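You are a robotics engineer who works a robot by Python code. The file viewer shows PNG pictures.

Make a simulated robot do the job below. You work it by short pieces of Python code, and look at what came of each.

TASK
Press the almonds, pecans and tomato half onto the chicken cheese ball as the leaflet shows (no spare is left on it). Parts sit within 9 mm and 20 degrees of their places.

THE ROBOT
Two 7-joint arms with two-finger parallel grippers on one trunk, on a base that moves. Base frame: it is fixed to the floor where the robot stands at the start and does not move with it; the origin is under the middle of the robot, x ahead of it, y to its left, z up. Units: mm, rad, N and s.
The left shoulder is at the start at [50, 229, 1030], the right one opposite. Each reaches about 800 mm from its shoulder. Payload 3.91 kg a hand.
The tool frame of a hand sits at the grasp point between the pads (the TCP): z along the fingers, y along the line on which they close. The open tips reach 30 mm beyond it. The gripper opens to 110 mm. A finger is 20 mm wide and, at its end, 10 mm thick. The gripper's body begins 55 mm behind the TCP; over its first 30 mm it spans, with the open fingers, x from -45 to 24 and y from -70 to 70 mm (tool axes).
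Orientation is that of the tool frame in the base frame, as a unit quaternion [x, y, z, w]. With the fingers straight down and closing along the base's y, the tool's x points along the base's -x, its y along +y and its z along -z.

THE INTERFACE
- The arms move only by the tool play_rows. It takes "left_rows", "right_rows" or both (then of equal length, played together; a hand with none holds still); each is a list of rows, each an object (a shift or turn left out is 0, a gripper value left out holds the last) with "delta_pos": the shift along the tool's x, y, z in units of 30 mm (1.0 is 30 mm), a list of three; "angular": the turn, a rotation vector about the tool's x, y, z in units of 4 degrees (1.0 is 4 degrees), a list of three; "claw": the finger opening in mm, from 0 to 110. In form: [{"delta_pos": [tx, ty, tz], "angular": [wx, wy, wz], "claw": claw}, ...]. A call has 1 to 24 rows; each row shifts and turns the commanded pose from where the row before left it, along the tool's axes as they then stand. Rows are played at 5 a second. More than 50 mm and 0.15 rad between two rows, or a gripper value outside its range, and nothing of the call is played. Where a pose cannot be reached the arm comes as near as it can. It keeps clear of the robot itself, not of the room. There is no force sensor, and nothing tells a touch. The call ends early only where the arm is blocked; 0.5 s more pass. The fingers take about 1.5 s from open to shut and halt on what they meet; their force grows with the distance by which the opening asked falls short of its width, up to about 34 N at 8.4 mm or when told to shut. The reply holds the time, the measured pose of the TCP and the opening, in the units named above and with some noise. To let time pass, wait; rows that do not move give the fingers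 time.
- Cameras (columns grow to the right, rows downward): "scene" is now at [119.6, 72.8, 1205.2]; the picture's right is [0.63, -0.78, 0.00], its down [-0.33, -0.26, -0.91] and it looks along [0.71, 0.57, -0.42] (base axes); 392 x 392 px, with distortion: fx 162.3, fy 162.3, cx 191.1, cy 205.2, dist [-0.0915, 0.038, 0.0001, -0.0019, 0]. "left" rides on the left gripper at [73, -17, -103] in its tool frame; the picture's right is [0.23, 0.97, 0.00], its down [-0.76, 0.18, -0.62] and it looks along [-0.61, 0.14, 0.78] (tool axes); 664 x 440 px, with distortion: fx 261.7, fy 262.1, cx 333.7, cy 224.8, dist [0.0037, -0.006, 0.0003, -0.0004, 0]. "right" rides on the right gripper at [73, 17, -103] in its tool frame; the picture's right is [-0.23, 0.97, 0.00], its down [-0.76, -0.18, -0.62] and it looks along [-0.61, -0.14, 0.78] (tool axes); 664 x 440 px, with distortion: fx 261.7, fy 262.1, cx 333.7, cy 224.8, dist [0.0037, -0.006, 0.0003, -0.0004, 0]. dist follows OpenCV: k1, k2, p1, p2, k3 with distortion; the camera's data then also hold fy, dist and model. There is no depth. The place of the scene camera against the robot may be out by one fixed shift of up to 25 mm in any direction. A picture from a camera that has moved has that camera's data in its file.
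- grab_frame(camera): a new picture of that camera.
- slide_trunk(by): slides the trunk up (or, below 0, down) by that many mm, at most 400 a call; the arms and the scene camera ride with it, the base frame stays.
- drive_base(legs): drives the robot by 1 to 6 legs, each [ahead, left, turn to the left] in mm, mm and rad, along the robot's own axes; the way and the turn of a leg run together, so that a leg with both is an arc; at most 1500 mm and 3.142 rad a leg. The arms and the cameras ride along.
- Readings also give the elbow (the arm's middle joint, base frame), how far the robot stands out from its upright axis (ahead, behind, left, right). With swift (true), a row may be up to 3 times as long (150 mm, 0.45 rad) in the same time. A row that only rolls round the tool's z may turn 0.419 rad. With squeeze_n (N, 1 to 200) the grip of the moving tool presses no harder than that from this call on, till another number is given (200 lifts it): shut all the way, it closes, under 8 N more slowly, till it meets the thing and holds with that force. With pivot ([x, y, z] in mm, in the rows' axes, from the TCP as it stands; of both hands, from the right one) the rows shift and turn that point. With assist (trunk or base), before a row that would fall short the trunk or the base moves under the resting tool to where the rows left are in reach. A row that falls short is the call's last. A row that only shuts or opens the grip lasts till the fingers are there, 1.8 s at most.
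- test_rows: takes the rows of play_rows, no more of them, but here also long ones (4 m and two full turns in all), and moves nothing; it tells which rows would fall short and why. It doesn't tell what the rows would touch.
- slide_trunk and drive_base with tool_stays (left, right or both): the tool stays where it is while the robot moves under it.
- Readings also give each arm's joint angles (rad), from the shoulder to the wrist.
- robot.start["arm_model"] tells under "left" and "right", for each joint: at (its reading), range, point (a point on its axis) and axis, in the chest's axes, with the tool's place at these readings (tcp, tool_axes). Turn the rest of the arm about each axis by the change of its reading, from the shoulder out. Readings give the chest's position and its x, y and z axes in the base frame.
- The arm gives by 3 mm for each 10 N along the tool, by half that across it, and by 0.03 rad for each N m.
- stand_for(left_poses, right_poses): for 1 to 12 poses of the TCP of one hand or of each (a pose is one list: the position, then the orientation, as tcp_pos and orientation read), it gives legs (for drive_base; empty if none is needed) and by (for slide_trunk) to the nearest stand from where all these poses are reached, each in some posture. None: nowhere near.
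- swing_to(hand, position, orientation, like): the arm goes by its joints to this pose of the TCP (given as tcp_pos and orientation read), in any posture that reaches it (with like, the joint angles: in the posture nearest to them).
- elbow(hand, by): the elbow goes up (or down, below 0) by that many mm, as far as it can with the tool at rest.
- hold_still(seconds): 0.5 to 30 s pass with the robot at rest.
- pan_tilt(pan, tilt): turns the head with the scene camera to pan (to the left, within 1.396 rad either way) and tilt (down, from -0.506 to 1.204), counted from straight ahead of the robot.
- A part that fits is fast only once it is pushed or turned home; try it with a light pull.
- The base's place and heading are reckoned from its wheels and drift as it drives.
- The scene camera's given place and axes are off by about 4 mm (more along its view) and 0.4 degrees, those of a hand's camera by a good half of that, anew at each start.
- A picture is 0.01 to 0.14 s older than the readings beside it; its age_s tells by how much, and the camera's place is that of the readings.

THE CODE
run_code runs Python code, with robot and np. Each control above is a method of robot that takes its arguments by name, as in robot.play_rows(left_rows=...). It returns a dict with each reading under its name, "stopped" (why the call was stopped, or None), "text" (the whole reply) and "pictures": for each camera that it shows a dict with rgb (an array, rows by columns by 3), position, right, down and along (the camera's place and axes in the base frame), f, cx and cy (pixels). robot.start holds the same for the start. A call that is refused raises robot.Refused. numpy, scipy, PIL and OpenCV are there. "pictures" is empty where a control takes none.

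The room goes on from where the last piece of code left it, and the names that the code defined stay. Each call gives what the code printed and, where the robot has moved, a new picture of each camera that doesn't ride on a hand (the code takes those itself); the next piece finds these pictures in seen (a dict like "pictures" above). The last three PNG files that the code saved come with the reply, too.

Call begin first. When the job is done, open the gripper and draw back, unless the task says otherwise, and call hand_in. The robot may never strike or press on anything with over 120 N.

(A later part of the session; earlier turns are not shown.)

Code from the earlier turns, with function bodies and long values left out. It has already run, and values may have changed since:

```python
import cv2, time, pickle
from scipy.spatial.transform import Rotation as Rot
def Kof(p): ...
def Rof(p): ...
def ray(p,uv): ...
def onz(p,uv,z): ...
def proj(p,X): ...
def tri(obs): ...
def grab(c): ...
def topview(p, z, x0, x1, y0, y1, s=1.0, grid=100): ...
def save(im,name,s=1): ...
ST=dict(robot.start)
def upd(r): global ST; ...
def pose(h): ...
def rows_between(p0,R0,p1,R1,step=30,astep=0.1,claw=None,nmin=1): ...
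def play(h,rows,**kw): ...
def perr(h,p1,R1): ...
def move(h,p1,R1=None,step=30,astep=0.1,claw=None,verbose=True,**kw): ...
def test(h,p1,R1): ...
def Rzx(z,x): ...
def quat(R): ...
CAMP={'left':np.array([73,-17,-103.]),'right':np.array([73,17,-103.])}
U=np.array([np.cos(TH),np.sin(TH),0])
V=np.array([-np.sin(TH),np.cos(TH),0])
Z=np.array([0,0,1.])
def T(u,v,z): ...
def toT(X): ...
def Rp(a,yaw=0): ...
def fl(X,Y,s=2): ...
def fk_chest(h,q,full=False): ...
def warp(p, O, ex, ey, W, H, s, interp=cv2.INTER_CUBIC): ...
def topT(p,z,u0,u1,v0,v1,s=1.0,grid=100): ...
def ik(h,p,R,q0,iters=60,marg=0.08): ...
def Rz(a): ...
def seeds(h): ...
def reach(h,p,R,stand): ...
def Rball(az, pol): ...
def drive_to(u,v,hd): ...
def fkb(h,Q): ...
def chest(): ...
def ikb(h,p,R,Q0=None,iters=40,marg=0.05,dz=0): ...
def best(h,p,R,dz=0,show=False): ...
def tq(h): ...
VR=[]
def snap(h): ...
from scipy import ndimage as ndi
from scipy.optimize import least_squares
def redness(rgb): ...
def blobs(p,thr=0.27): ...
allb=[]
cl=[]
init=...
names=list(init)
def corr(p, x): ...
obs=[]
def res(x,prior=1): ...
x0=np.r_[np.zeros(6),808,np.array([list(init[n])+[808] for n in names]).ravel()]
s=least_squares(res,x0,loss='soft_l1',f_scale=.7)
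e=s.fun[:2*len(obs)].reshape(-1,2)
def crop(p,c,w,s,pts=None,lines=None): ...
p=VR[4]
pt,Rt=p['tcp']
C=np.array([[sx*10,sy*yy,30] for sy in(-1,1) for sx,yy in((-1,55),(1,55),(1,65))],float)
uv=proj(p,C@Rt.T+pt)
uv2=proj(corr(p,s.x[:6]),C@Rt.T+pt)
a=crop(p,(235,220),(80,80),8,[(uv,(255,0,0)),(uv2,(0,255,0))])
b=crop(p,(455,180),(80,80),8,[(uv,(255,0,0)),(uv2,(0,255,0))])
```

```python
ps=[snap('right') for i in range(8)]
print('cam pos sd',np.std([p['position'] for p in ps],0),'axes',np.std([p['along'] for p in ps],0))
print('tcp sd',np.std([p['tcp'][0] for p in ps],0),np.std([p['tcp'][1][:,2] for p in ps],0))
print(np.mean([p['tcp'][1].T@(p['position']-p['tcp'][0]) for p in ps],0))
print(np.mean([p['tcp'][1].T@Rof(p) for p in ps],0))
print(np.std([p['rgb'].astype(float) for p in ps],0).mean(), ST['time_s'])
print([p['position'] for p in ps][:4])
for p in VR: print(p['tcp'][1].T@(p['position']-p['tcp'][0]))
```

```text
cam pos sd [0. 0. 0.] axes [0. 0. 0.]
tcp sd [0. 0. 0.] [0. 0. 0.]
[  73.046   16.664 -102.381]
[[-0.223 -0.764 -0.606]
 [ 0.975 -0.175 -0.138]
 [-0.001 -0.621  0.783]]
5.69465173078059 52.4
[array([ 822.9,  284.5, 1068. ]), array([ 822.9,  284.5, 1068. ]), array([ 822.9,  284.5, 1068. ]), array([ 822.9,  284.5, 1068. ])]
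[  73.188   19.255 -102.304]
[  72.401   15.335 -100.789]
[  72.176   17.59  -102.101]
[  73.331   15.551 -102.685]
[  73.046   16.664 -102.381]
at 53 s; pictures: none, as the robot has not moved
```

```python
MOUNT={'left':[],'right':[]}
def snap(h,wait=0.5):
    if wait: upd(robot.hold_still(seconds=wait))
    p=robot.grab_frame(camera=h)['pictures'][h];p['tcp']=pose(h);p['open']=ST[h+'_opening'];p['h']=h
    if wait: MOUNT[h].append((p['tcp'][1].T@(p['position']-p['tcp'][0]),p['tcp'][1].T@Rof(p)))
    return p
def Rtool(R,ax,deg): return R@Rot.from_rotvec(np.radians(deg)*np.eye(3)[ax]).as_matrix()
VR2=[]
plan=[(T(880,130,940),Rp(-30,-4.6)),(T(880,130,930),Rtool(Rp(-10,-3.9),0,25)),(T(880,200,930),Rp(20,-3.0)),(T(880,200,930),Rp(-30,-2.3)),(T(870,200,900),Rtool(Rp(-10,-1.4),0,-25)),(T(860,170,900),Rp(20,-0.6)),(T(900,170,930),Rp(-25,0))]
for p,R in plan:
    t=test('right',p,R)
    if 'every' not in t: print(t);continue
    move('right',p,R,step=40,astep=.13)
    VR2.append(snap('right',.8));print(MOUNT['right'][-1][0],ST['chest position'])
ims=[v['rgb'][:300] for v in VR2]
while len(ims)%2: ims.append(ims[0]*0)
save(np.vstack([np.hstack(ims[i:i+2]) for i in range(0,len(ims),2)]),'a.png')
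```

```text
right at [804.9, 379.7, 938.5] err (array([ 0.3,  0.3, -1.5]), 0.54) open 110.0 t 54.1
[  73.256   16.694 -102.327] [206.6, 499.3, 1109.3]
right at [805.0, 380.2, 929.5] err (array([ 0.4,  0.8, -0.5]), 0.23) open 110.0 t 56.9
[  72.88    18.503 -102.468] [206.6, 499.3, 1109.3]
right at [784.7, 443.8, 930.0] err (array([ 0.4, -2.6,  0. ]), 0.51) open 110.0 t 59.9
[  73.079   17.061 -102.562] [207.2, 500.3, 1101.2]
right at [783.6, 448.0, 930.3] err (array([-0.7,  1.6,  0.3]), 0.7) open 110.0 t 62.9
[  73.117   16.991 -102.496] [207.2, 500.3, 1101.2]
right at [774.6, 444.7, 900.1] err (array([-0.1,  1.2,  0.1]), 0.44) open 110.0 t 65.4
[  72.905   17.396 -102.839] [207.2, 500.3, 1101.2]
right at [773.3, 410.7, 899.5] err (array([-0.5, -1.2, -0.5]), 0.43) open 110.0 t 68.3
[  72.707   18.73  -103.189] [207.2, 500.3, 1101.2]
right at [812.4, 424.3, 930.2] err (array([0.3, 0.8, 0.2]), 0.58) open 110.0 t 71.1
[  71.497   15.909 -103.22 ] [207.2, 500.3, 1101.2]
at 72 s; pictures: scene, a.png
```

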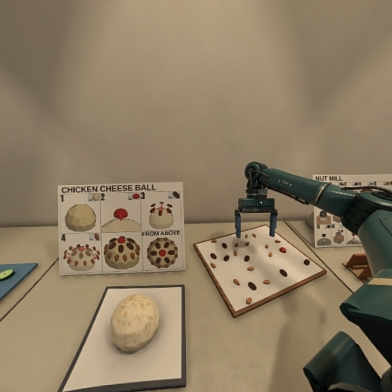

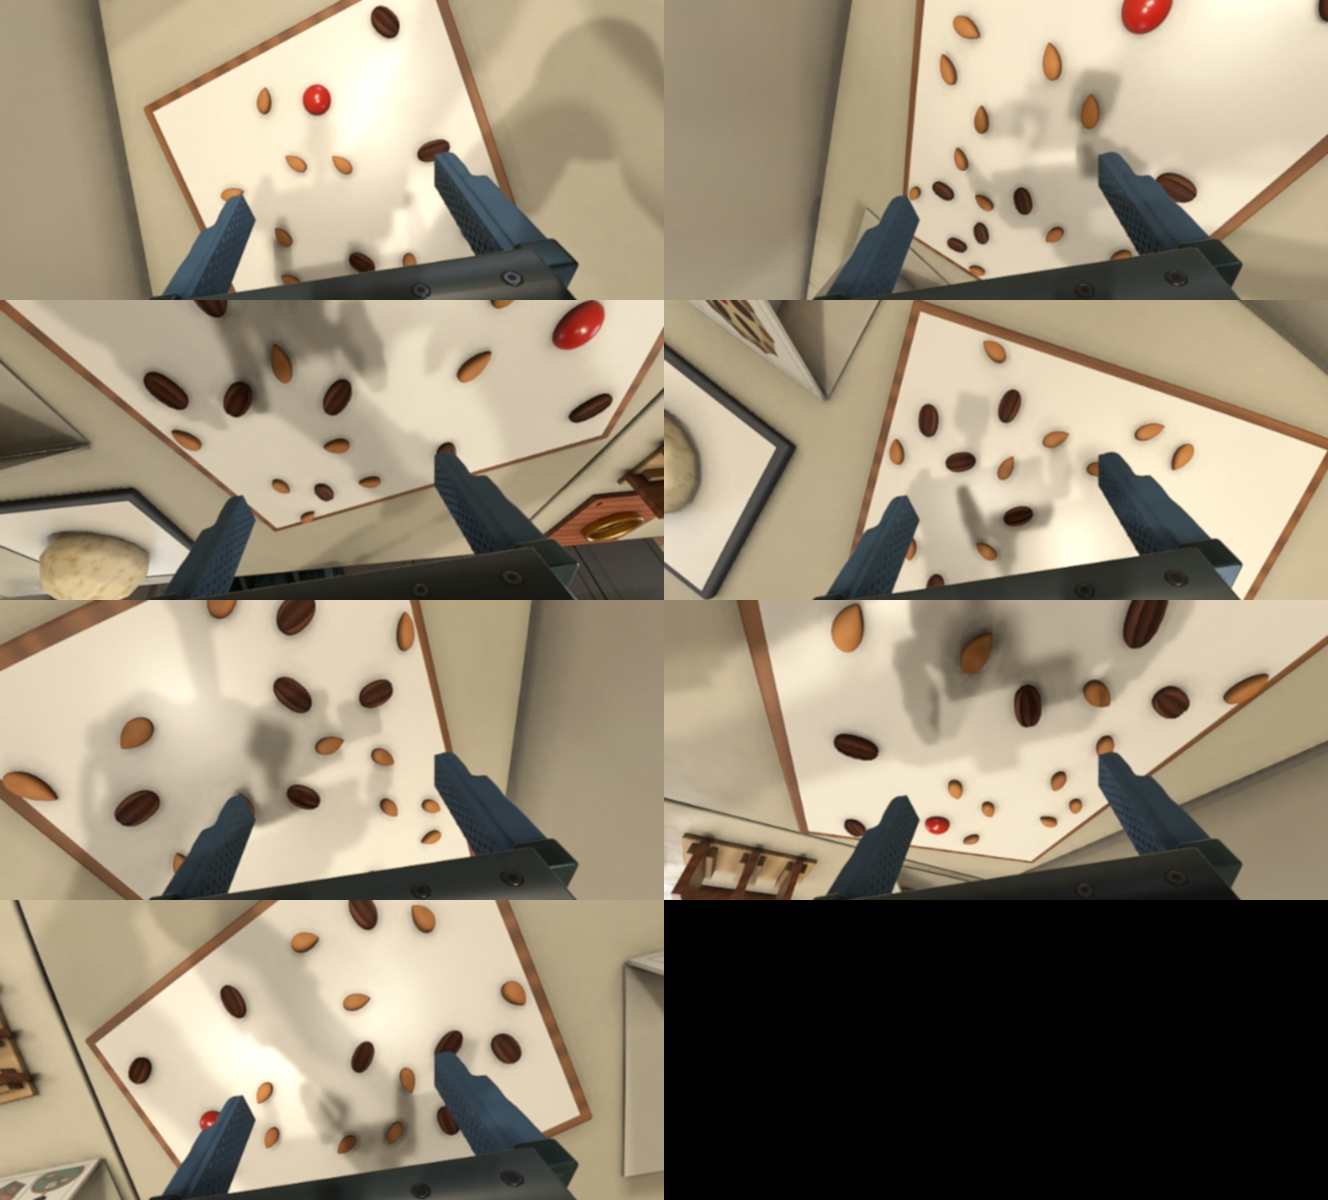

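```python
X0=s.x[7:].reshape(-1,3).copy();xc0=s.x[:6].copy()
VV=VR+VR2
obs=[]
for vi,p in enumerate(VV):
    pp=proj(corr(p,xc0),np.array([T(*x) for x in X0]))
    for b in blobs(p):
        d=np.linalg.norm(pp-b['uv'],axis=1);i=int(np.argmin(d))
        if d[i]<9: obs.append((vi,i,b['uv']))
print(len(obs))
Mp=np.array([73,17,-103.]);MR=Rot.from_matrix([m[1] for m in MOUNT['right']]).mean().as_matrix();print(MR,np.mean([m[0] for m in MOUNT['right']],0))
ptool=dict(VR[0]);ptool['position']=Mp;ptool['right'],ptool['down'],ptool['along']=MR.T
FC=np.array([(255.1,219.6),(241.3,194.6),(434.3,185.6),(434.3,154.6)])
def fcorn(w,zt): return np.array([[-w,-55,zt],[w,-55,zt],[-w,55,zt],[w,55,zt]],float)
ov=np.array([o[0] for o in obs]);oi=np.array([o[1] for o in obs]);ouv=np.array([o[2] for o in obs])
TM=np.array([U,V,Z])
def res(x,wf):
    X=x[9:].reshape(-1,3);Xw=X@TM;r=np.zeros((len(obs),2))
    for v,p in enumerate(VV):
        k=ov==v; r[k]=proj(corr(p,x[:6]),Xw[oi[k]])-ouv[k]
    f=proj(corr(ptool,x[:6]),fcorn(x[7],x[8]))-FC
    return np.r_[r.ravel(),f.ravel()*wf,x[:3]/10,x[3:6]/.02,(X[:,2]-x[6])*.2,(X-X0).ravel()*.002,(x[7]-10)*.1,(x[8]-30)*.1]
for wf in (0,3):
    s2=least_squares(res,np.r_[xc0,815,10,30,X0.ravel()],loss='soft_l1',f_scale=.7,args=(wf,))
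    x=s2.x;print(x[:3],np.degrees(x[3:6]),x[6:9],np.sqrt((s2.fun[:2*len(obs)]**2).mean()),(proj(corr(ptool,x[:6]),fcorn(x[7],x[8]))-FC).ravel())
    e=s2.fun[:2*len(obs)].reshape(-1,2)
    for v in range(len(VV)): print(' ',v,(ov==v).sum(),e[ov==v].mean(0),e[ov==v].std(0))
for n,X in zip(names,x[9:].reshape(-1,3)): print(n,X.round(1),(oi==names.index(n)).sum())
```

```text
156
[[-0.228 -0.761 -0.607]
 [ 0.974 -0.179 -0.141]
 [-0.001 -0.623  0.782]] [  72.777   17.326 -102.729]
[-2.807 -5.027 -5.522] [-0.299  0.295 -0.557] [814.556  10.     30.   ] 0.721173360224317 [ 2.475  0.372  3.13  -0.312 -2.516  2.498 -2.076  2.374]
  0 17 [-1.338  0.891] [0.227 0.497]
  1 14 [ 0.526 -0.217] [0.454 0.241]
  2 16 [0.037 0.113] [0.272 0.269]
  3 17 [ 1.833 -0.143] [0.346 0.221]
  4 12 [ 0.212 -0.025] [0.159 0.291]
  5 7 [-0.379  0.49 ] [0.26  0.503]
  6 13 [-0.129  0.059] [0.242 0.233]
  7 12 [-0.837 -0.109] [0.487 0.379]
  8 11 [0.006 0.144] [0.137 0.299]
  9 11 [-0.338 -0.337] [0.182 0.288]
  10 13 [ 0.405 -0.099] [0.466 0.463]
  11 13 [ 0.11  -0.529] [0.37  0.373]
[-2.42  -3.693 -2.736] [-0.038  0.244 -0.508] [816.099   9.531  28.853] 0.8050399328450081 [ 0.172  0.008  0.999 -0.1   -0.571  0.985 -0.073  1.42 ]
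  0 17 [-1.839  1.089] [0.417 0.741]
  1 14 [ 0.221 -0.354] [0.243 0.274]
  2 16 [0.19  0.194] [0.228 0.28 ]
  3 17 [1.423 0.036] [0.435 0.184]
  4 12 [0.29  0.321] [0.242 0.241]
  5 7 [-0.347  0.62 ] [0.314 0.561]
  6 13 [-0.422  0.047] [0.244 0.372]
  7 12 [-0.579 -0.616] [0.326 0.375]
  8 11 [0.347 0.138] [0.2   0.301]
  9 11 [-0.236 -0.257] [0.137 0.156]
  10 13 [ 0.331 -0.314] [0.383 0.413]
  11 13 [-0.185 -1.328] [0.442 0.428]
A0 [715.5 235.3 816.1] 1
A1 [782.1 253.8 817.4] 6
A2 [774.6 159.9 816.6] 7
A3 [827.8 192.3 815.9] 10
A4 [849.2 316.5 815.9] 5
A5 [900.3 225.3 816.2] 11
A6 [885.8  93.7 816.2] 10
A7 [929.8  89.  815.9] 8
A8 [946.5 207.1 816.1] 9
A9 [950.3 160.3 815.8] 10
A10 [997.6 149.  816. ] 7
A11 [999.1 113.6 816.3] 9
A12 [955.3  29.8 815.7] 5
A13 [971.9 293.  816.2] 4
P0 [765.1 210.5 816.7] 6
P1 [803.7  88.2 815.3] 6
P2 [879.5 262.4 816.1] 7
P3 [873.2 190.1 815.5] 11
P4 [841.8 -21.3 816. ] 5
P5 [944.3 255.8 815.7] 9
P6 [891.4 307.8 816.5] 5
T [905.5  33.5 816.1] 5
at 72 s; pictures: none, as the robot has not moved
```

```python
def grip(h,w,sq=None,n=1):
    kw={} if sq is None else {'squeeze_n':sq}
    r=play(h,[{'claw':float(w)}]*n,**kw); return ST[h+'_opening']
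move('right',T(800,90,940),Rp(0,-0.3),step=40,astep=.13)
FV=[]
for w in (110,70,40,16):
    grip('right',w);FV.append(snap('right'));print(ST['right_opening'])
ims=[]
xcR=x[:6].copy()
for p in FV:
    w=p['open']/2
    C=np.array([[-9.5,-w,29],[9.5,-w,29],[-9.5,w,29],[9.5,w,29]]);uv=proj(corr(ptool,xcR),C);print(uv.ravel())
    ims.append(np.vstack([crop(p,uv[:2].mean(0),(55,55),6,[(uv,(255,0,0))]),crop(p,uv[2:].mean(0),(55,55),6,[(uv,(255,0,0))])]))
save(np.hstack(ims),'a.png'); save(FV[-1]['rgb'],'b.png',2)
```

```text
right at [742.9, 318.6, 943.1] err (array([3.3, 0.6, 3.1]), 0.62) open 110.0 t 73.1
110.0
70.3
39.8
16.1
[255.307 219.429 242.391 194.411 433.654 186.409 434.144 155.959]
[285.08  213.916 274.206 188.035 398.889 192.844 396.545 163.501]
[308.623 209.557 299.419 182.982 373.009 197.636 368.623 169.103]
[327.336 206.093 319.495 178.957 353.374 201.272 347.48  173.345]
at 78 s; pictures: scene, a.png, b.png
```

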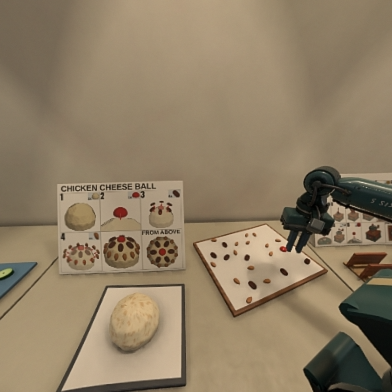

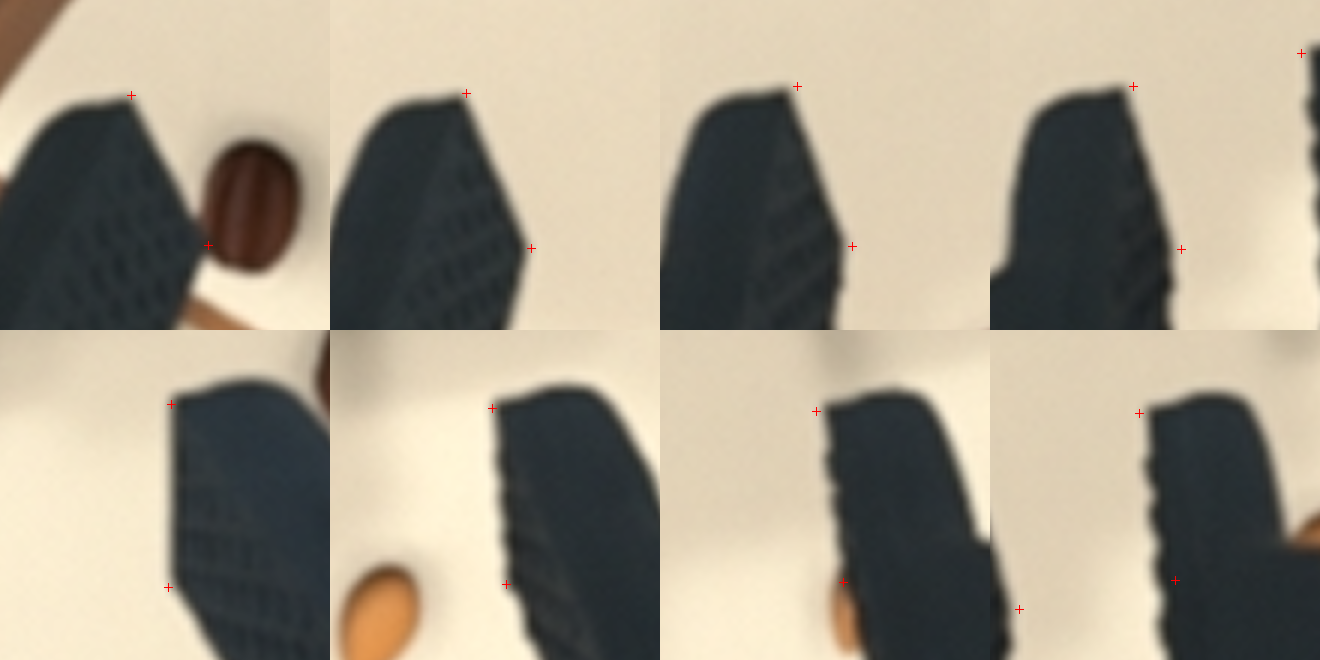

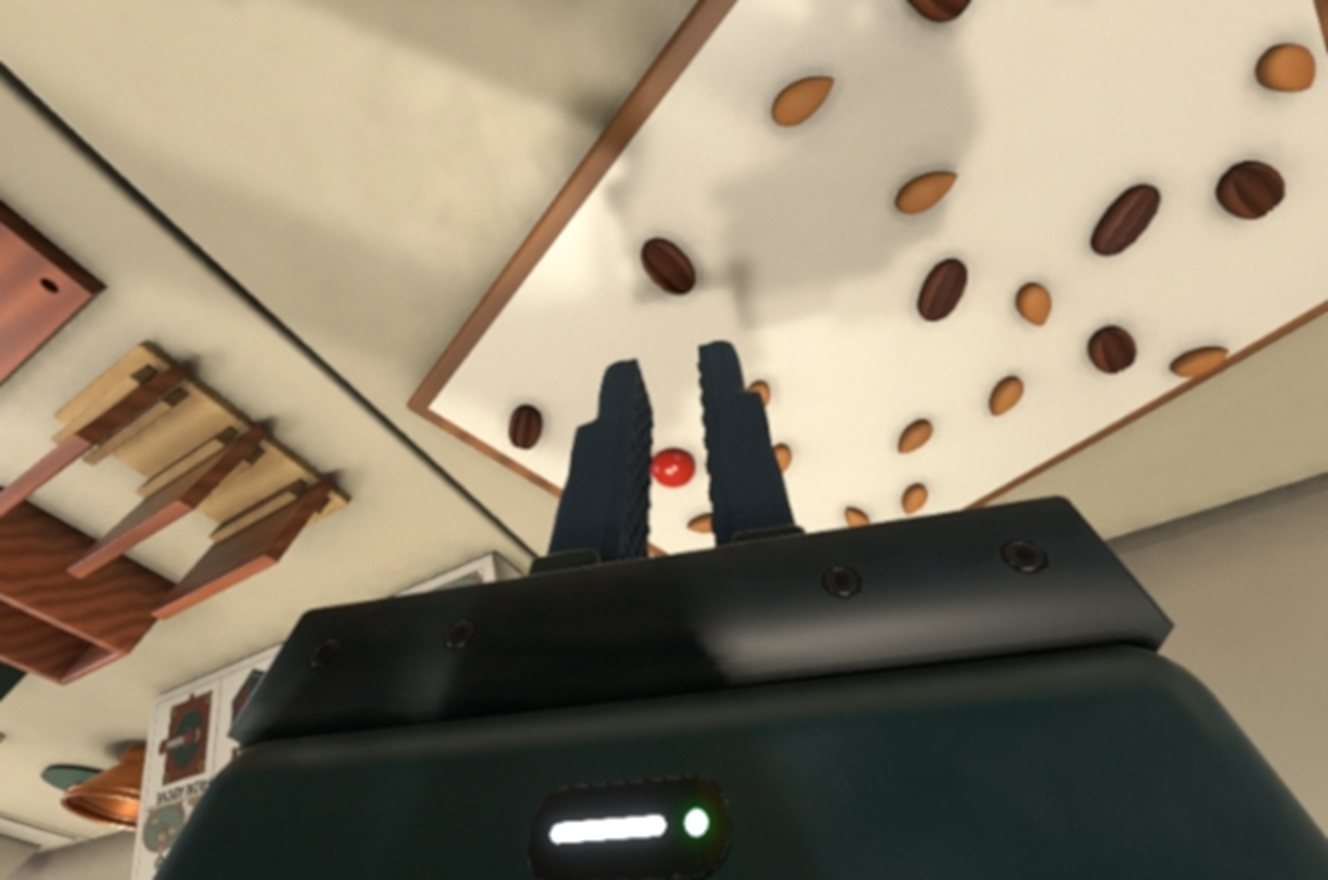

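```python
FO=[(110,-1,-1,(255.1,219.6)),(110,1,-1,(241.6,194.8)),(110,-1,1,(434.2,185.8)),(110,1,1,(434.3,154.9)),
(70.3,-1,-1,(284.3,213.9)),(70.3,1,-1,(273.7,188.5)),(70.3,-1,1,(399.1,192.8)),(70.3,1,1,(396.7,162.8)),
(39.8,-1,-1,(307.1,209.6)),(39.8,1,-1,(298.1,183.5)),(39.8,1,1,(369.9,167.9)),(16.1,1,-1,(318.0,179.5)),(16.1,1,1,(348.8,172.3))]
Xb=x[9:].reshape(-1,3).copy()
nv=len(VV)
def res(x):
    X=x[10:10+66].reshape(-1,3);Xw=X@TM;r=np.zeros((len(obs),2));dv=x[76:].reshape(-1,3)
    for v,p in enumerate(VV):
        k=ov==v; r[k]=proj(corr(p,x[:6]),Xw[oi[k]]+dv[v])-ouv[k]
    C=np.array([[sx*x[7],sy*(w/2+x[9]),x[8]] for w,sx,sy,uv in FO])
    f=proj(corr(ptool,x[:6]),C)-np.array([o[3] for o in FO])
    return np.r_[r.ravel()/.4,f.ravel()/.3,x[:3]/4,x[3:6]/.006,(X[:,2]-x[6])/1,(X-Xb).ravel()*.002,(x[7]-10)/1,(x[8]-30)/.7,dv.ravel()/.7]
s3=least_squares(res,np.r_[xcR,815,10,30,.5,Xb.ravel(),np.zeros(3*nv)],loss='soft_l1',f_scale=1.5)
x=s3.x;print(x[:3],np.degrees(x[3:6]),x[6:10]);print(x[76:].reshape(-1,3).T);print(s3.fun[2*len(obs):2*len(obs)+26]*.3)
XC={'right':x[:6].copy(),'left':np.zeros(6)}
PARTS={n:X for n,X in zip(names,x[10:76].reshape(-1,3))}
for nm,tgt in (('above',T(888,490,855)),('oblique',T(885,625,860))):
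    R=Rp(23,0);cam=tgt+T(-150,0,155);p=cam-R@CAMP['left'];print(nm,toT(p),test('left',p,R),best('left',p,R))
```

```text
[-2.047 -3.79  -4.082] [-0.001  0.094 -0.224] [814.904   9.637  29.922   0.983]
[[-1.487 -0.273 -0.124  0.712  0.373  0.018 -0.25   0.245 -0.381  0.198 -0.039  0.558]
 [ 1.602 -0.408 -0.054  1.48  -0.322 -0.473  0.173 -1.312  0.157 -0.207  0.038  0.099]
 [-0.159 -0.652 -0.439  0.444  0.188  0.187 -0.573  0.967 -0.122  0.218  0.325 -0.285]]
[-0.043  0.137  0.363 -0.028 -0.235 -0.181 -0.025  0.173  0.039  0.252 -0.458 -0.18   0.534 -0.635  0.449 -0.061  0.396  0.136 -0.068 -0.295 -0.318  0.533
 -0.227 -0.369 -0.089  0.444]
above [845.442 507.    943.711] left hand would fall short: row 1, 2, 3, 4, 5, 6, 7 (row 1: joint 2, 6 at its end (1 is at the shoulder); short by 41.0 mm and 0.017 rad; another posture of the arm reaches the last pose; with assist the robot looks for a place from which the rows are in reach) (array([ 1.625, -0.01 , -1.566,  1.389,  1.282, -1.371,  1.029]), np.float64(0.39156972972130955))
oblique [842.442 642.    948.711] left hand would fall short: row 1, 2, 3, 4, 5, 6 (row 1: joint 2, 6 at its end (1 is at the shoulder); short by 35.0 mm and 0.017 rad; another posture of the arm reaches the last pose; with assist the robot looks for a place from which the rows are in reach) (array([ 1.746,  0.319, -1.722,  1.513,  1.447, -1.206,  0.839]), np.float64(0.7208247961406054))
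at 78 s; pictures: scene
```

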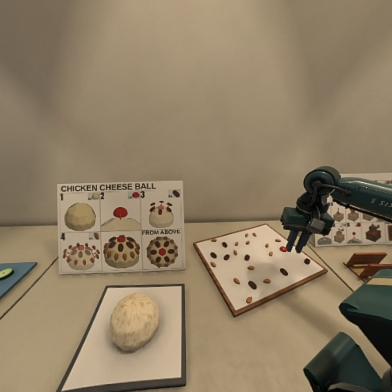

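```python
def swing(h,p,R,like=None):
    kw={} if like is None else {'like':[float(a) for a in like]}
    r=upd(robot.swing_to(hand=h,position=[float(a) for a in p],orientation=quat(R),**kw))
    print(h,'swung to',tq(h),'err',perr(h,np.array(p),R),ST[h+'_joint angles'],'t',ST['time_s'])
p=T(700,720,1100);R=Rp(23,0)
Q,el,mg=ikb('left',p,R,Q0=[[1.746,0.319,-1.722,1.513,1.447,-1.206,0.839],[1.5,0.6,-1.3,1.8,1.3,-1.3,.6]]);print(Q,toT(el),mg)
swing('left',p,R,Q[-1])
R=Rp(23,0);p=T(885,625,860)+T(-150,0,155)-R@CAMP['left'];print(test('left',p,R))
```

```text
[[ 2.059  0.779 -1.56   1.931  1.742 -1.487  0.781]
 [ 1.751  0.733 -1.182  1.93   1.587 -1.721  0.803]] [[ 408.902  916.686 1206.356]
 [ 440.606  919.459 1147.187]] [0.52  0.286]
left swung to [ 700.1  719.7 1099.2] err (array([ 0.2, -0.3, -0.8]), 0.33) [1.724, 0.733, -1.148, 1.941, 1.576, -1.74, 0.806] t 86.5
every row is in reach
at 87 s; pictures: scene
```

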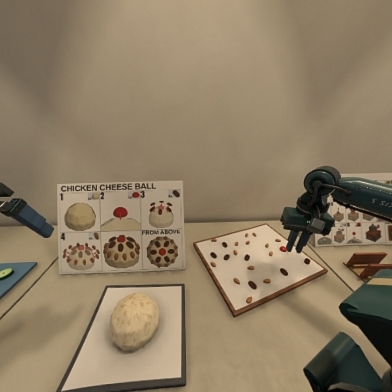

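```python
R=Rp(23,0);LV=[]
for tgt in (T(885,625,860),T(888,490,855)):
    p=tgt+T(-150,0,155)-R@CAMP['left']
    move('left',p,R,step=30)
    LV.append(snap('left'))
save(LV[0]['rgb'][::-1,::-1].copy(),'a.png',2);save(LV[1]['rgb'][::-1,::-1].copy(),'b.png',2)
```

```text
left at [620.4, 858.8, 948.4] err (array([ 0.1,  0.2, -0.3]), 0.4) open 109.9 t 88.6
left at [663.6, 731.2, 943.0] err (array([ 1.4,  1. , -0.7]), 0.27) open 109.9 t 90.5
at 91 s; pictures: scene, a.png, b.png
```

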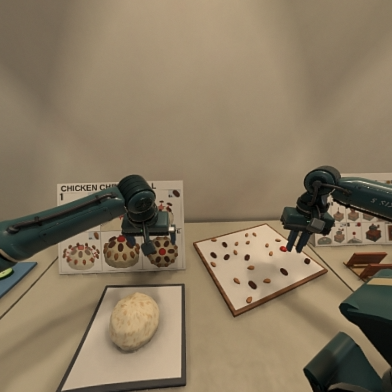

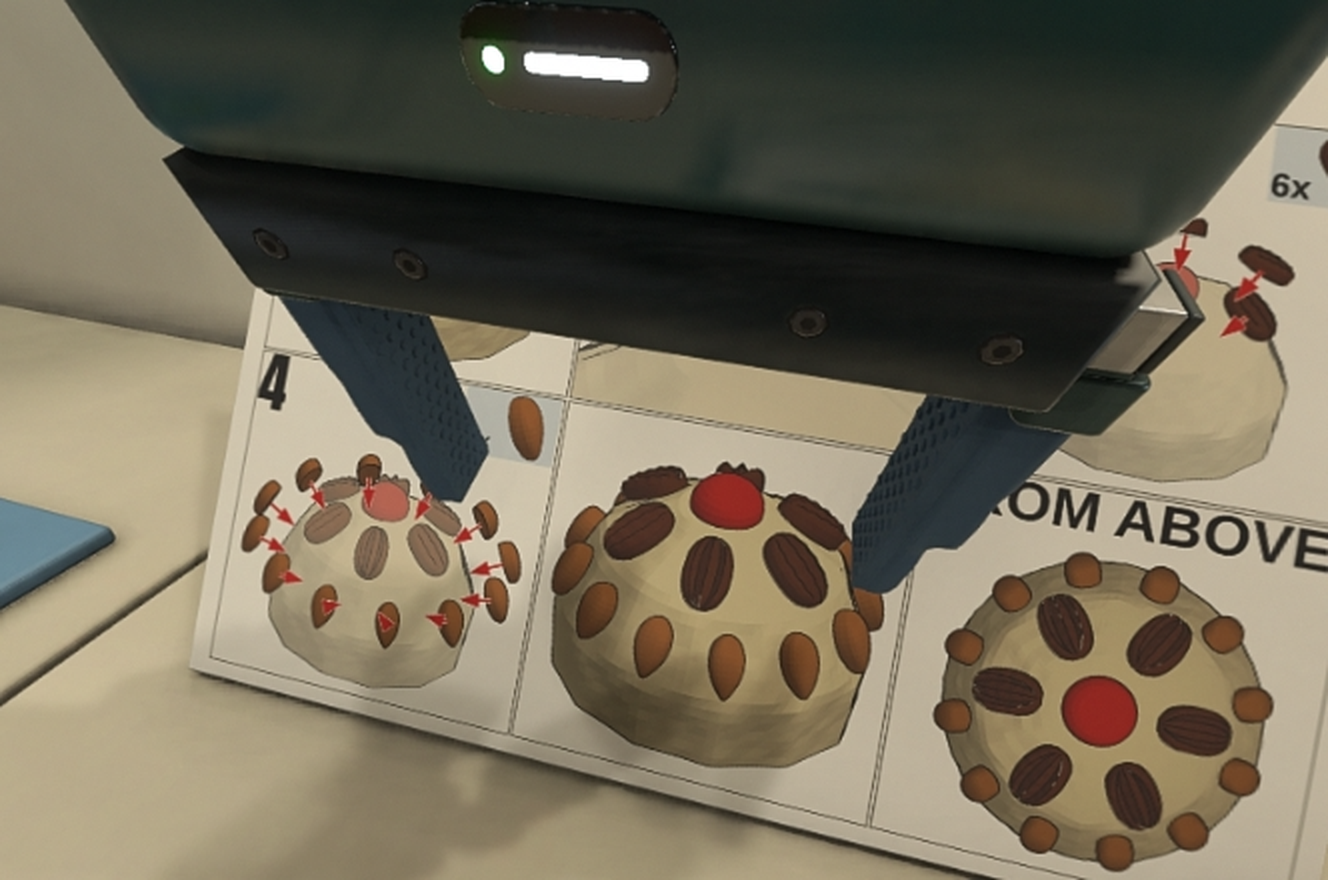

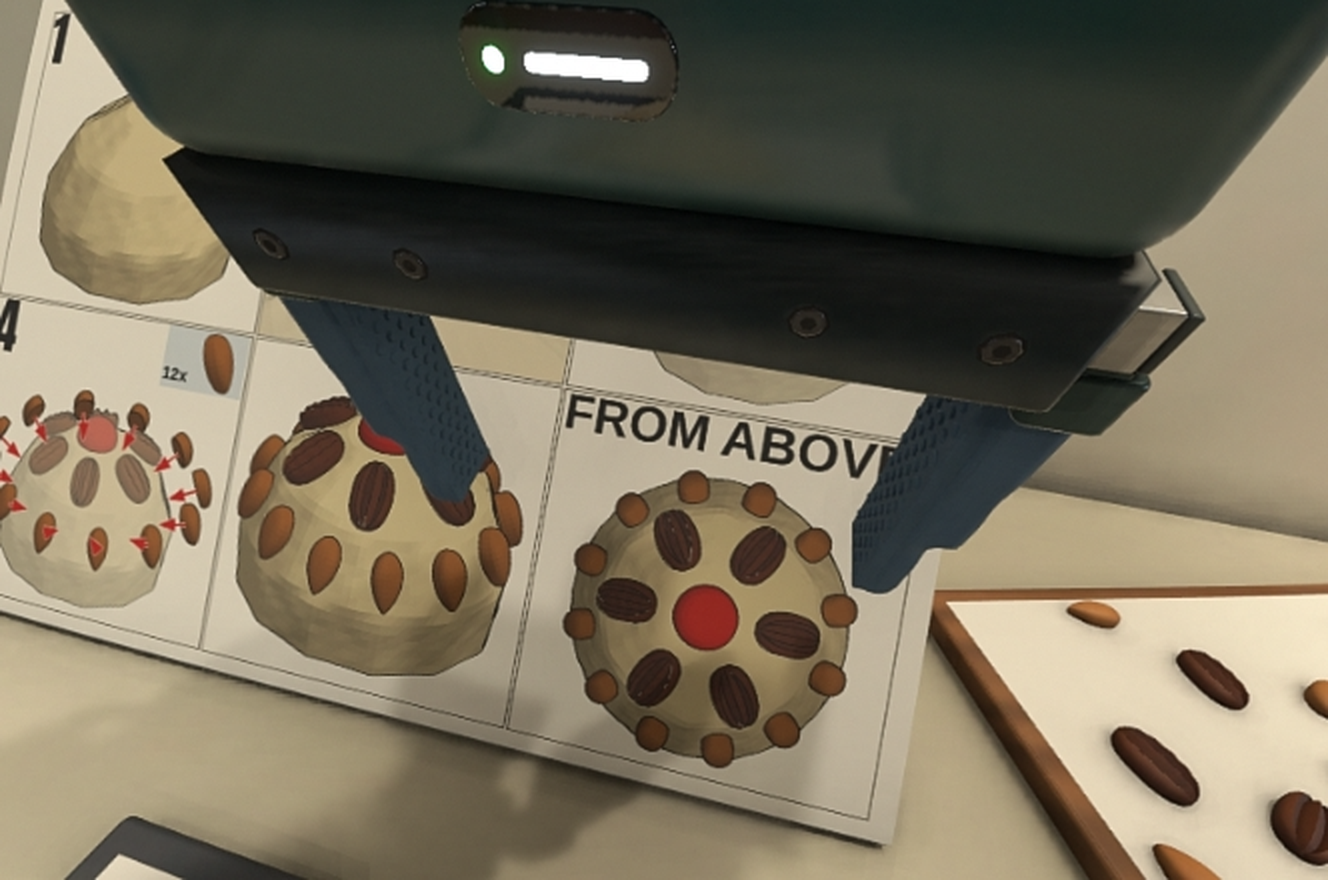

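```python
P=[]
for a,b in [((1100,711),(706,617)),((726,667),(386,582)),((571,400),(252,338)),((512,734),(201,648)),((870,826),(506,727)),((525,428),(218,364)),((371,552),(86,481)),((1253,705),(839,610))]:
    X,e=tri([(LV[0],fl(*a)),(LV[1],fl(*b))]);P.append(X);print(toT(X),e)
P=np.array(P);c0=P.mean(0);nL=np.linalg.svd(P-c0)[2][2];nL*=np.sign(nL[2]);print(toT(nL),(P-c0)@nL)
exL=np.cross(Z,nL);exL/=np.linalg.norm(exL);upL=np.cross(nL,exL);print(toT(exL),toT(upL))
SC=8
A_ab=warp(LV[1],P[0]-65*exL+65*upL,exL,-upL,130,130,SC)
cob=P[1]+15*upL-5*exL
A_ob=warp(LV[0],cob-70*exL+70*upL,exL,-upL,140,140,SC)
save(A_ab,'a.png');save(A_ob,'b.png')
```

```text
[876.074 487.039 858.396] [array([-0. , -0.1]), array([-0. ,  0.1])]
[867.607 613.209 846.111] [array([-0.,  0.]), array([ 0., -0.])]
[907.468 689.575 923.209] [array([ 0.2, -1.1]), array([-0.2,  1. ])]
[844.61  689.512 807.539] [array([-0. ,  0.1]), array([ 0., -0.])]
[846.413 553.745 808.873] [array([-0. ,  0.1]), array([ 0. , -0.1])]
[903.981 707.473 909.456] [array([ 0.1, -0.5]), array([-0.1,  0.5])]
[873.59  763.699 855.49 ] [array([-0.,  0.]), array([ 0., -0.])]
[882.617 441.697 869.603] [array([-0., -0.]), array([-0.,  0.])]
[-0.873 -0.006  0.488] [-0.562  0.044  2.405  0.812  0.739 -1.377 -1.541 -0.52 ]
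[ 0.007 -1.     0.   ] [0.488 0.003 0.873]
at 91 s; pictures: a.png, b.png
```

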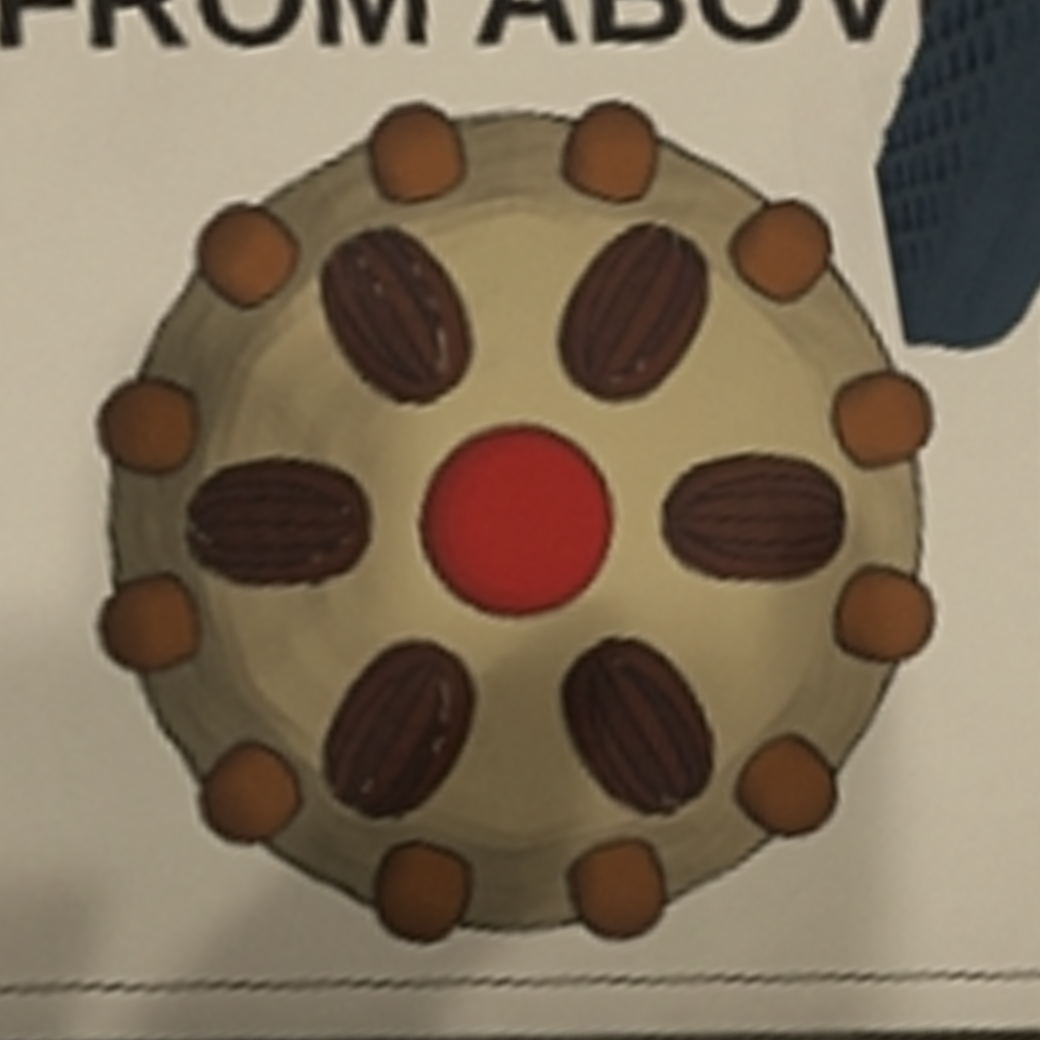

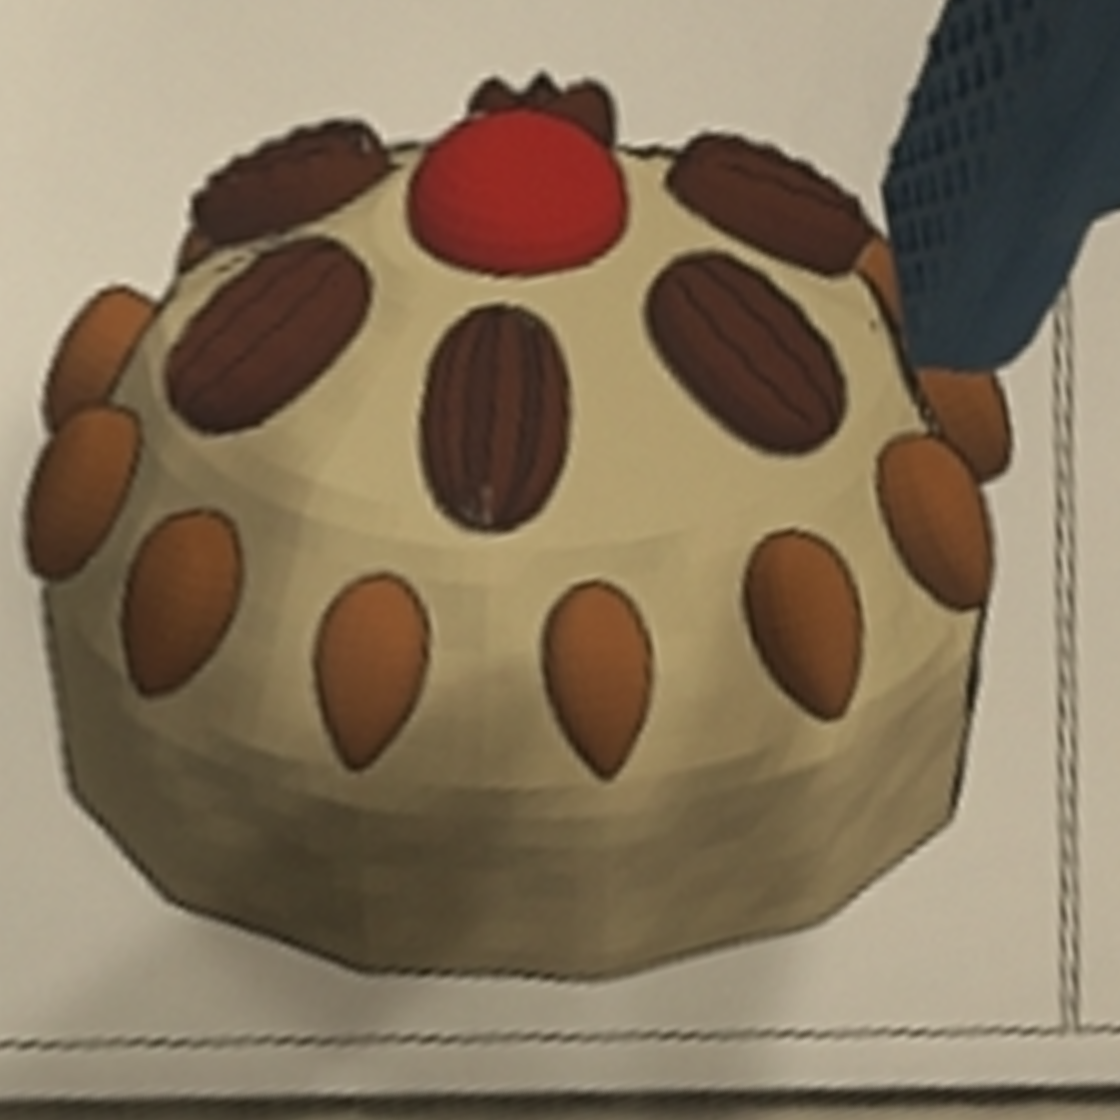

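```python
def look(h,tgt,az,el,dist,roll=0):
    # camera at dist from tgt, seen from azimuth az (table axes, deg) and elevation el; target sits about 14 deg off the tool axis
    a=np.radians(az);e=np.radians(el)
    d=-(np.cos(e)*(np.cos(a)*U+np.sin(a)*V)+np.sin(e)*Z)
    R=Rp(90-el-15,a+np.pi)
    sg=1 if h=='left' else -1
    R=R@Rot.from_rotvec([np.radians(5)*sg,0,0]).as_matrix()
    return tgt-d*dist-R@CAMP[h],R
BC=T(684,543,850)
for az,el in((180,88),(180,55),(135,45),(90,45),(180,30),(120,25)):
    p,R=look('left',BC,az,el,240);print(az,el,toT(p),test('left',p,R)[:200])
```

```text
180 88 [723.338 550.958 972.01 ] every row is in reach
180 55 [650.54  550.958 973.752] every row is in reach
135 45 [651.132 587.123 966.061] every row is in reach
90 45 [691.958 597.441 966.061] every row is in reach
180 30 [601.375 550.958 948.016] left hand would fall short: row 3 (row 3: joint 4 at its end (1 is at the shoulder); short by 34.0 mm and 0.052 rad; the last pose is in reach with the trunk moved by -150.0 mm; with assist the robot 
120 25 [645.466 625.66  940.442] every row is in reach
at 91 s; pictures: scene
```

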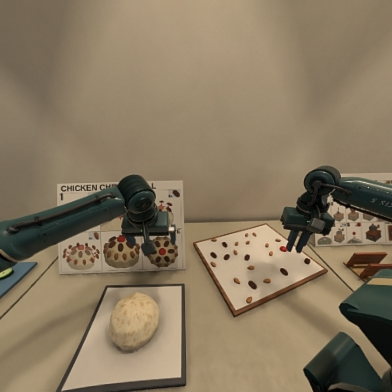

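```python
BV=[]
def cs(p): return corr(p,XC[p['h']])
for az,el in((180,88),(180,55),(135,45),(90,45),(120,25)):
    p,R=look('left',BC,az,el,240)
    t=test('left',p,R)
    if 'every' not in t: print(t);continue
    move('left',p,R,step=30)
    BV.append(snap('left'))
ims=[crop(p,proj(p,BC),(190,190),2.3)[::-1,::-1] for p in BV]
while len(ims)%3: ims.append(ims[0]*0)
save(np.vstack([np.hstack(ims[i:i+3]) for i in range(0,len(ims),3)]),'a.png')
save(BV[0]['rgb'][::-1,::-1].copy(),'b.png',2)
```

```text
left at [534.3, 736.3, 970.8] err (array([ 1.7, -0.6, -1.2]), 0.29) open 109.9 t 93.0
left at [460.8, 716.9, 973.3] err (array([-2.2,  1.1, -0.5]), 0.26) open 109.9 t 95.1
left at [452.3, 748.9, 966.8] err (array([-0.8, -1.7,  0.7]), 0.74) open 109.9 t 97.9
left at [490.0, 771.4, 965.1] err (array([ 0.9, -0.9, -1. ]), 0.67) open 109.9 t 100.4
left at [437.3, 786.8, 942.7] err (array([0.8, 0.9, 2.3]), 0.39) open 109.9 t 102.7
at 103 s; pictures: scene, a.png, b.png
```

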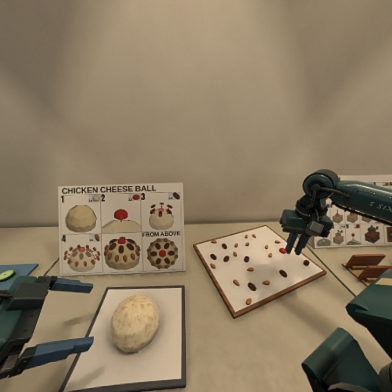

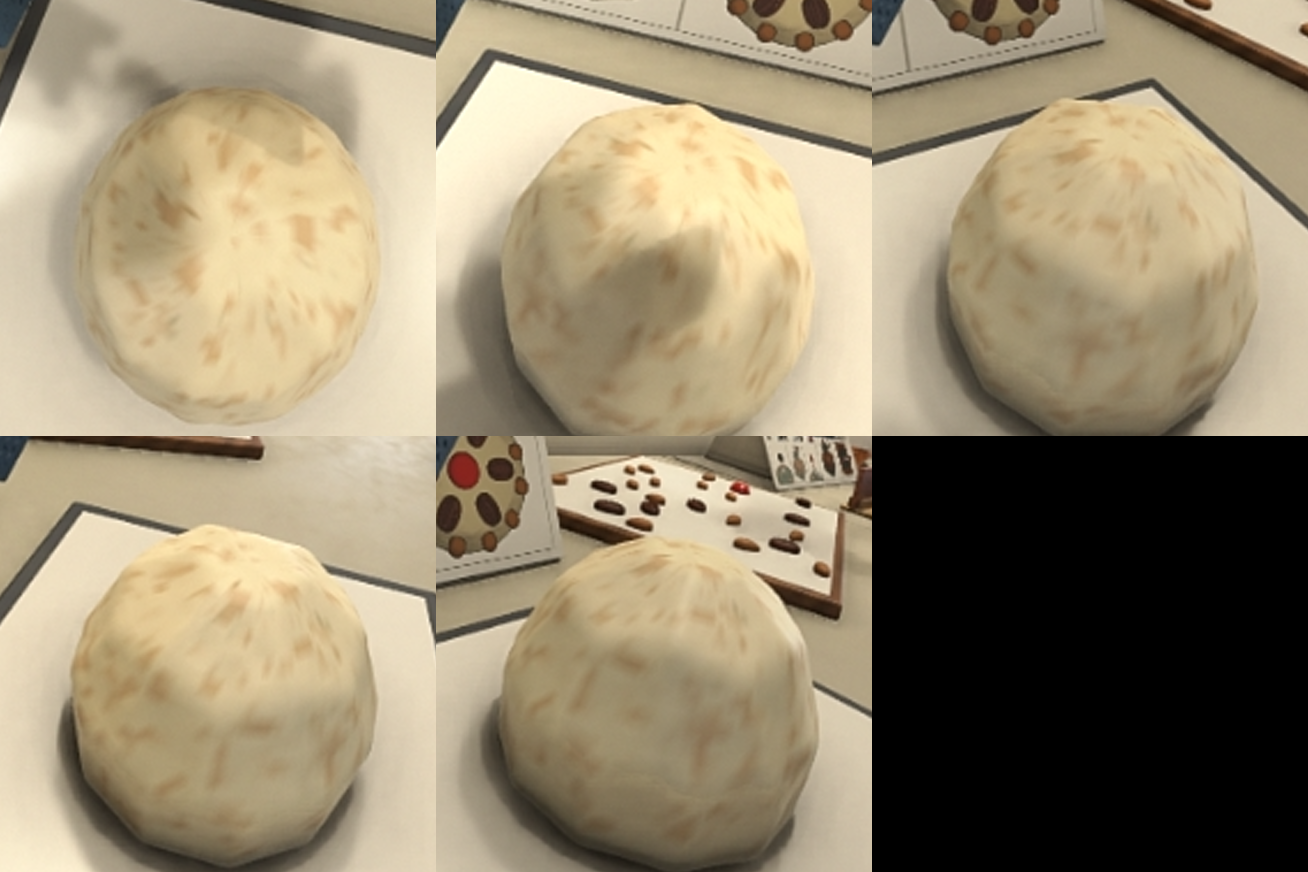

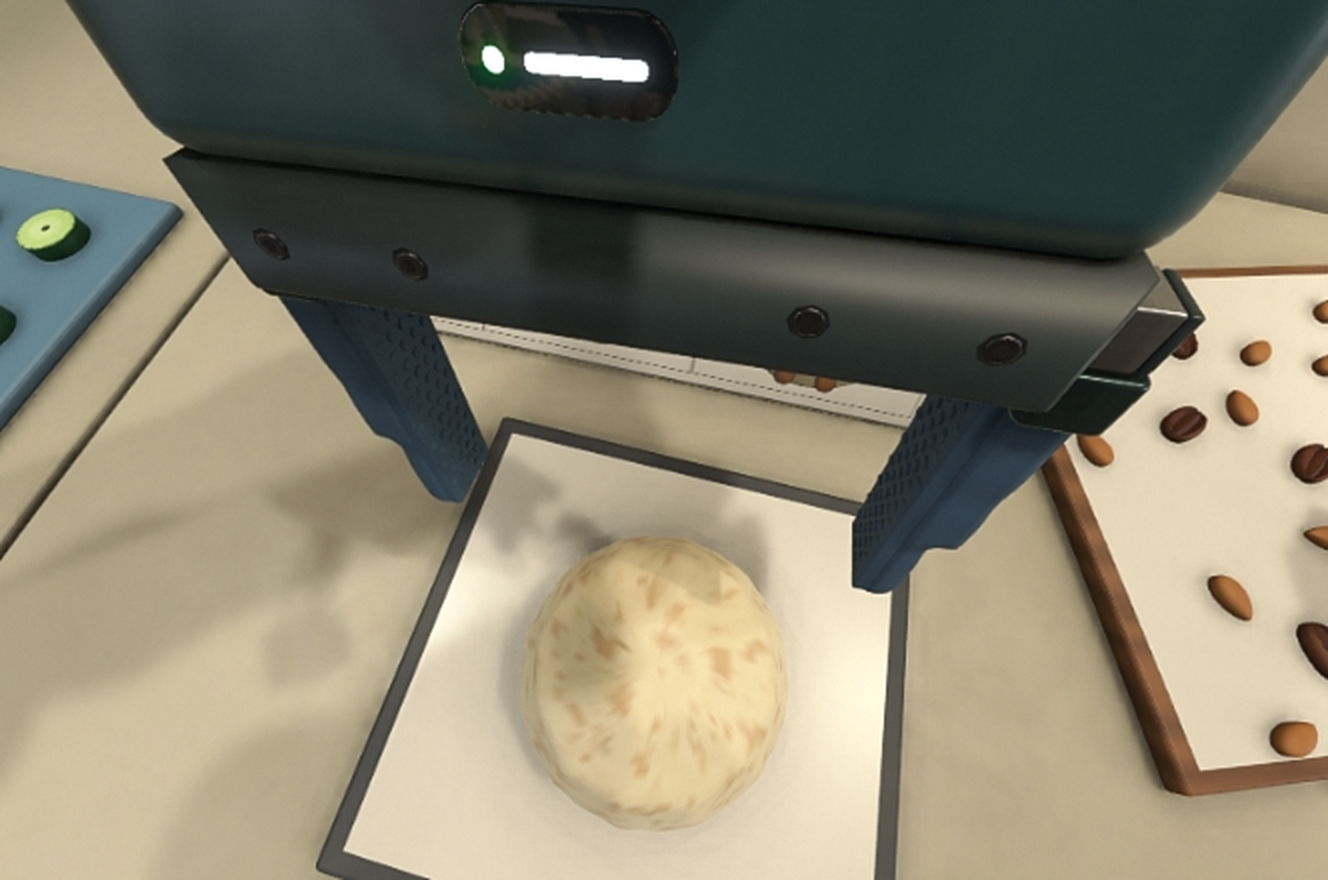

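```python
MRs={'right':MR,'left':Rot.from_matrix([m[1] for m in MOUNT['left']]).mean().as_matrix()};print(MRs['left'],np.mean([m[0] for m in MOUNT['left']],0))
def ptl(h,raw=False):
    q=dict(BV[0]);q['position']=CAMP[h].copy();q['right'],q['down'],q['along']=MRs[h].T;q['h']=h
    return q if raw else corr(q,XC[h])
C=np.array([[sx*9.64,sy*56,29.9] for sy in(-1,1) for sx in(-1,1)])
uv=proj(ptl('left'),C);print(uv)
a=crop(BV[3],uv[:2].mean(0),(60,60),10,[(uv,(255,0,0))]);b=crop(BV[4],uv[2:].mean(0),(60,60),10,[(uv,(255,0,0))])
save(np.hstack([a,b]),'a.png')
BCN=np.array([T(786,656,807),T(786,432,807),T(584,656,807),T(584,432,807)])
ims=[]
for p in BV+LV:
    uvs=proj(p,BCN);print(uvs.round(1).tolist())
    ims.append(np.vstack([crop(p,q,(36,36),5,[(q,(255,0,0))]) for q in uvs]))
save(np.hstack(ims),'b.png')
```

```text
[[ 0.228 -0.761 -0.607]
 [ 0.974  0.178  0.143]
 [-0.001 -0.623  0.782]] [  73.191  -17.805 -102.601]
[[233.347 177.379]
 [233.162 145.182]
 [416.686 213.694]
 [430.559 187.659]]
[[411.8, 229.0], [222.3, 183.4], [496.0, 25.9], [238.6, -53.3]]
[[412.6, 187.0], [241.1, 142.6], [546.7, -7.0], [204.6, -116.2]]
[[509.6, 116.4], [322.5, 169.3], [451.5, -226.2], [185.4, 40.9]]
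[[574.9, -50.4], [407.1, 172.0], [199.5, -169.9], [255.3, 133.2]]
[[556.5, 78.3], [357.9, 137.2], [324.4, -261.8], [204.4, 54.3]]
[[398.5, -41.1], [-15.3, -145.8], [60483.1, -185417.5], [-2780.5, -6185.0]]
[[605.0, 26.3], [240.1, -100.4], [13408369.3, -13735003.9], [123.4, -10007.1]]
at 103 s; pictures: a.png, b.png
```

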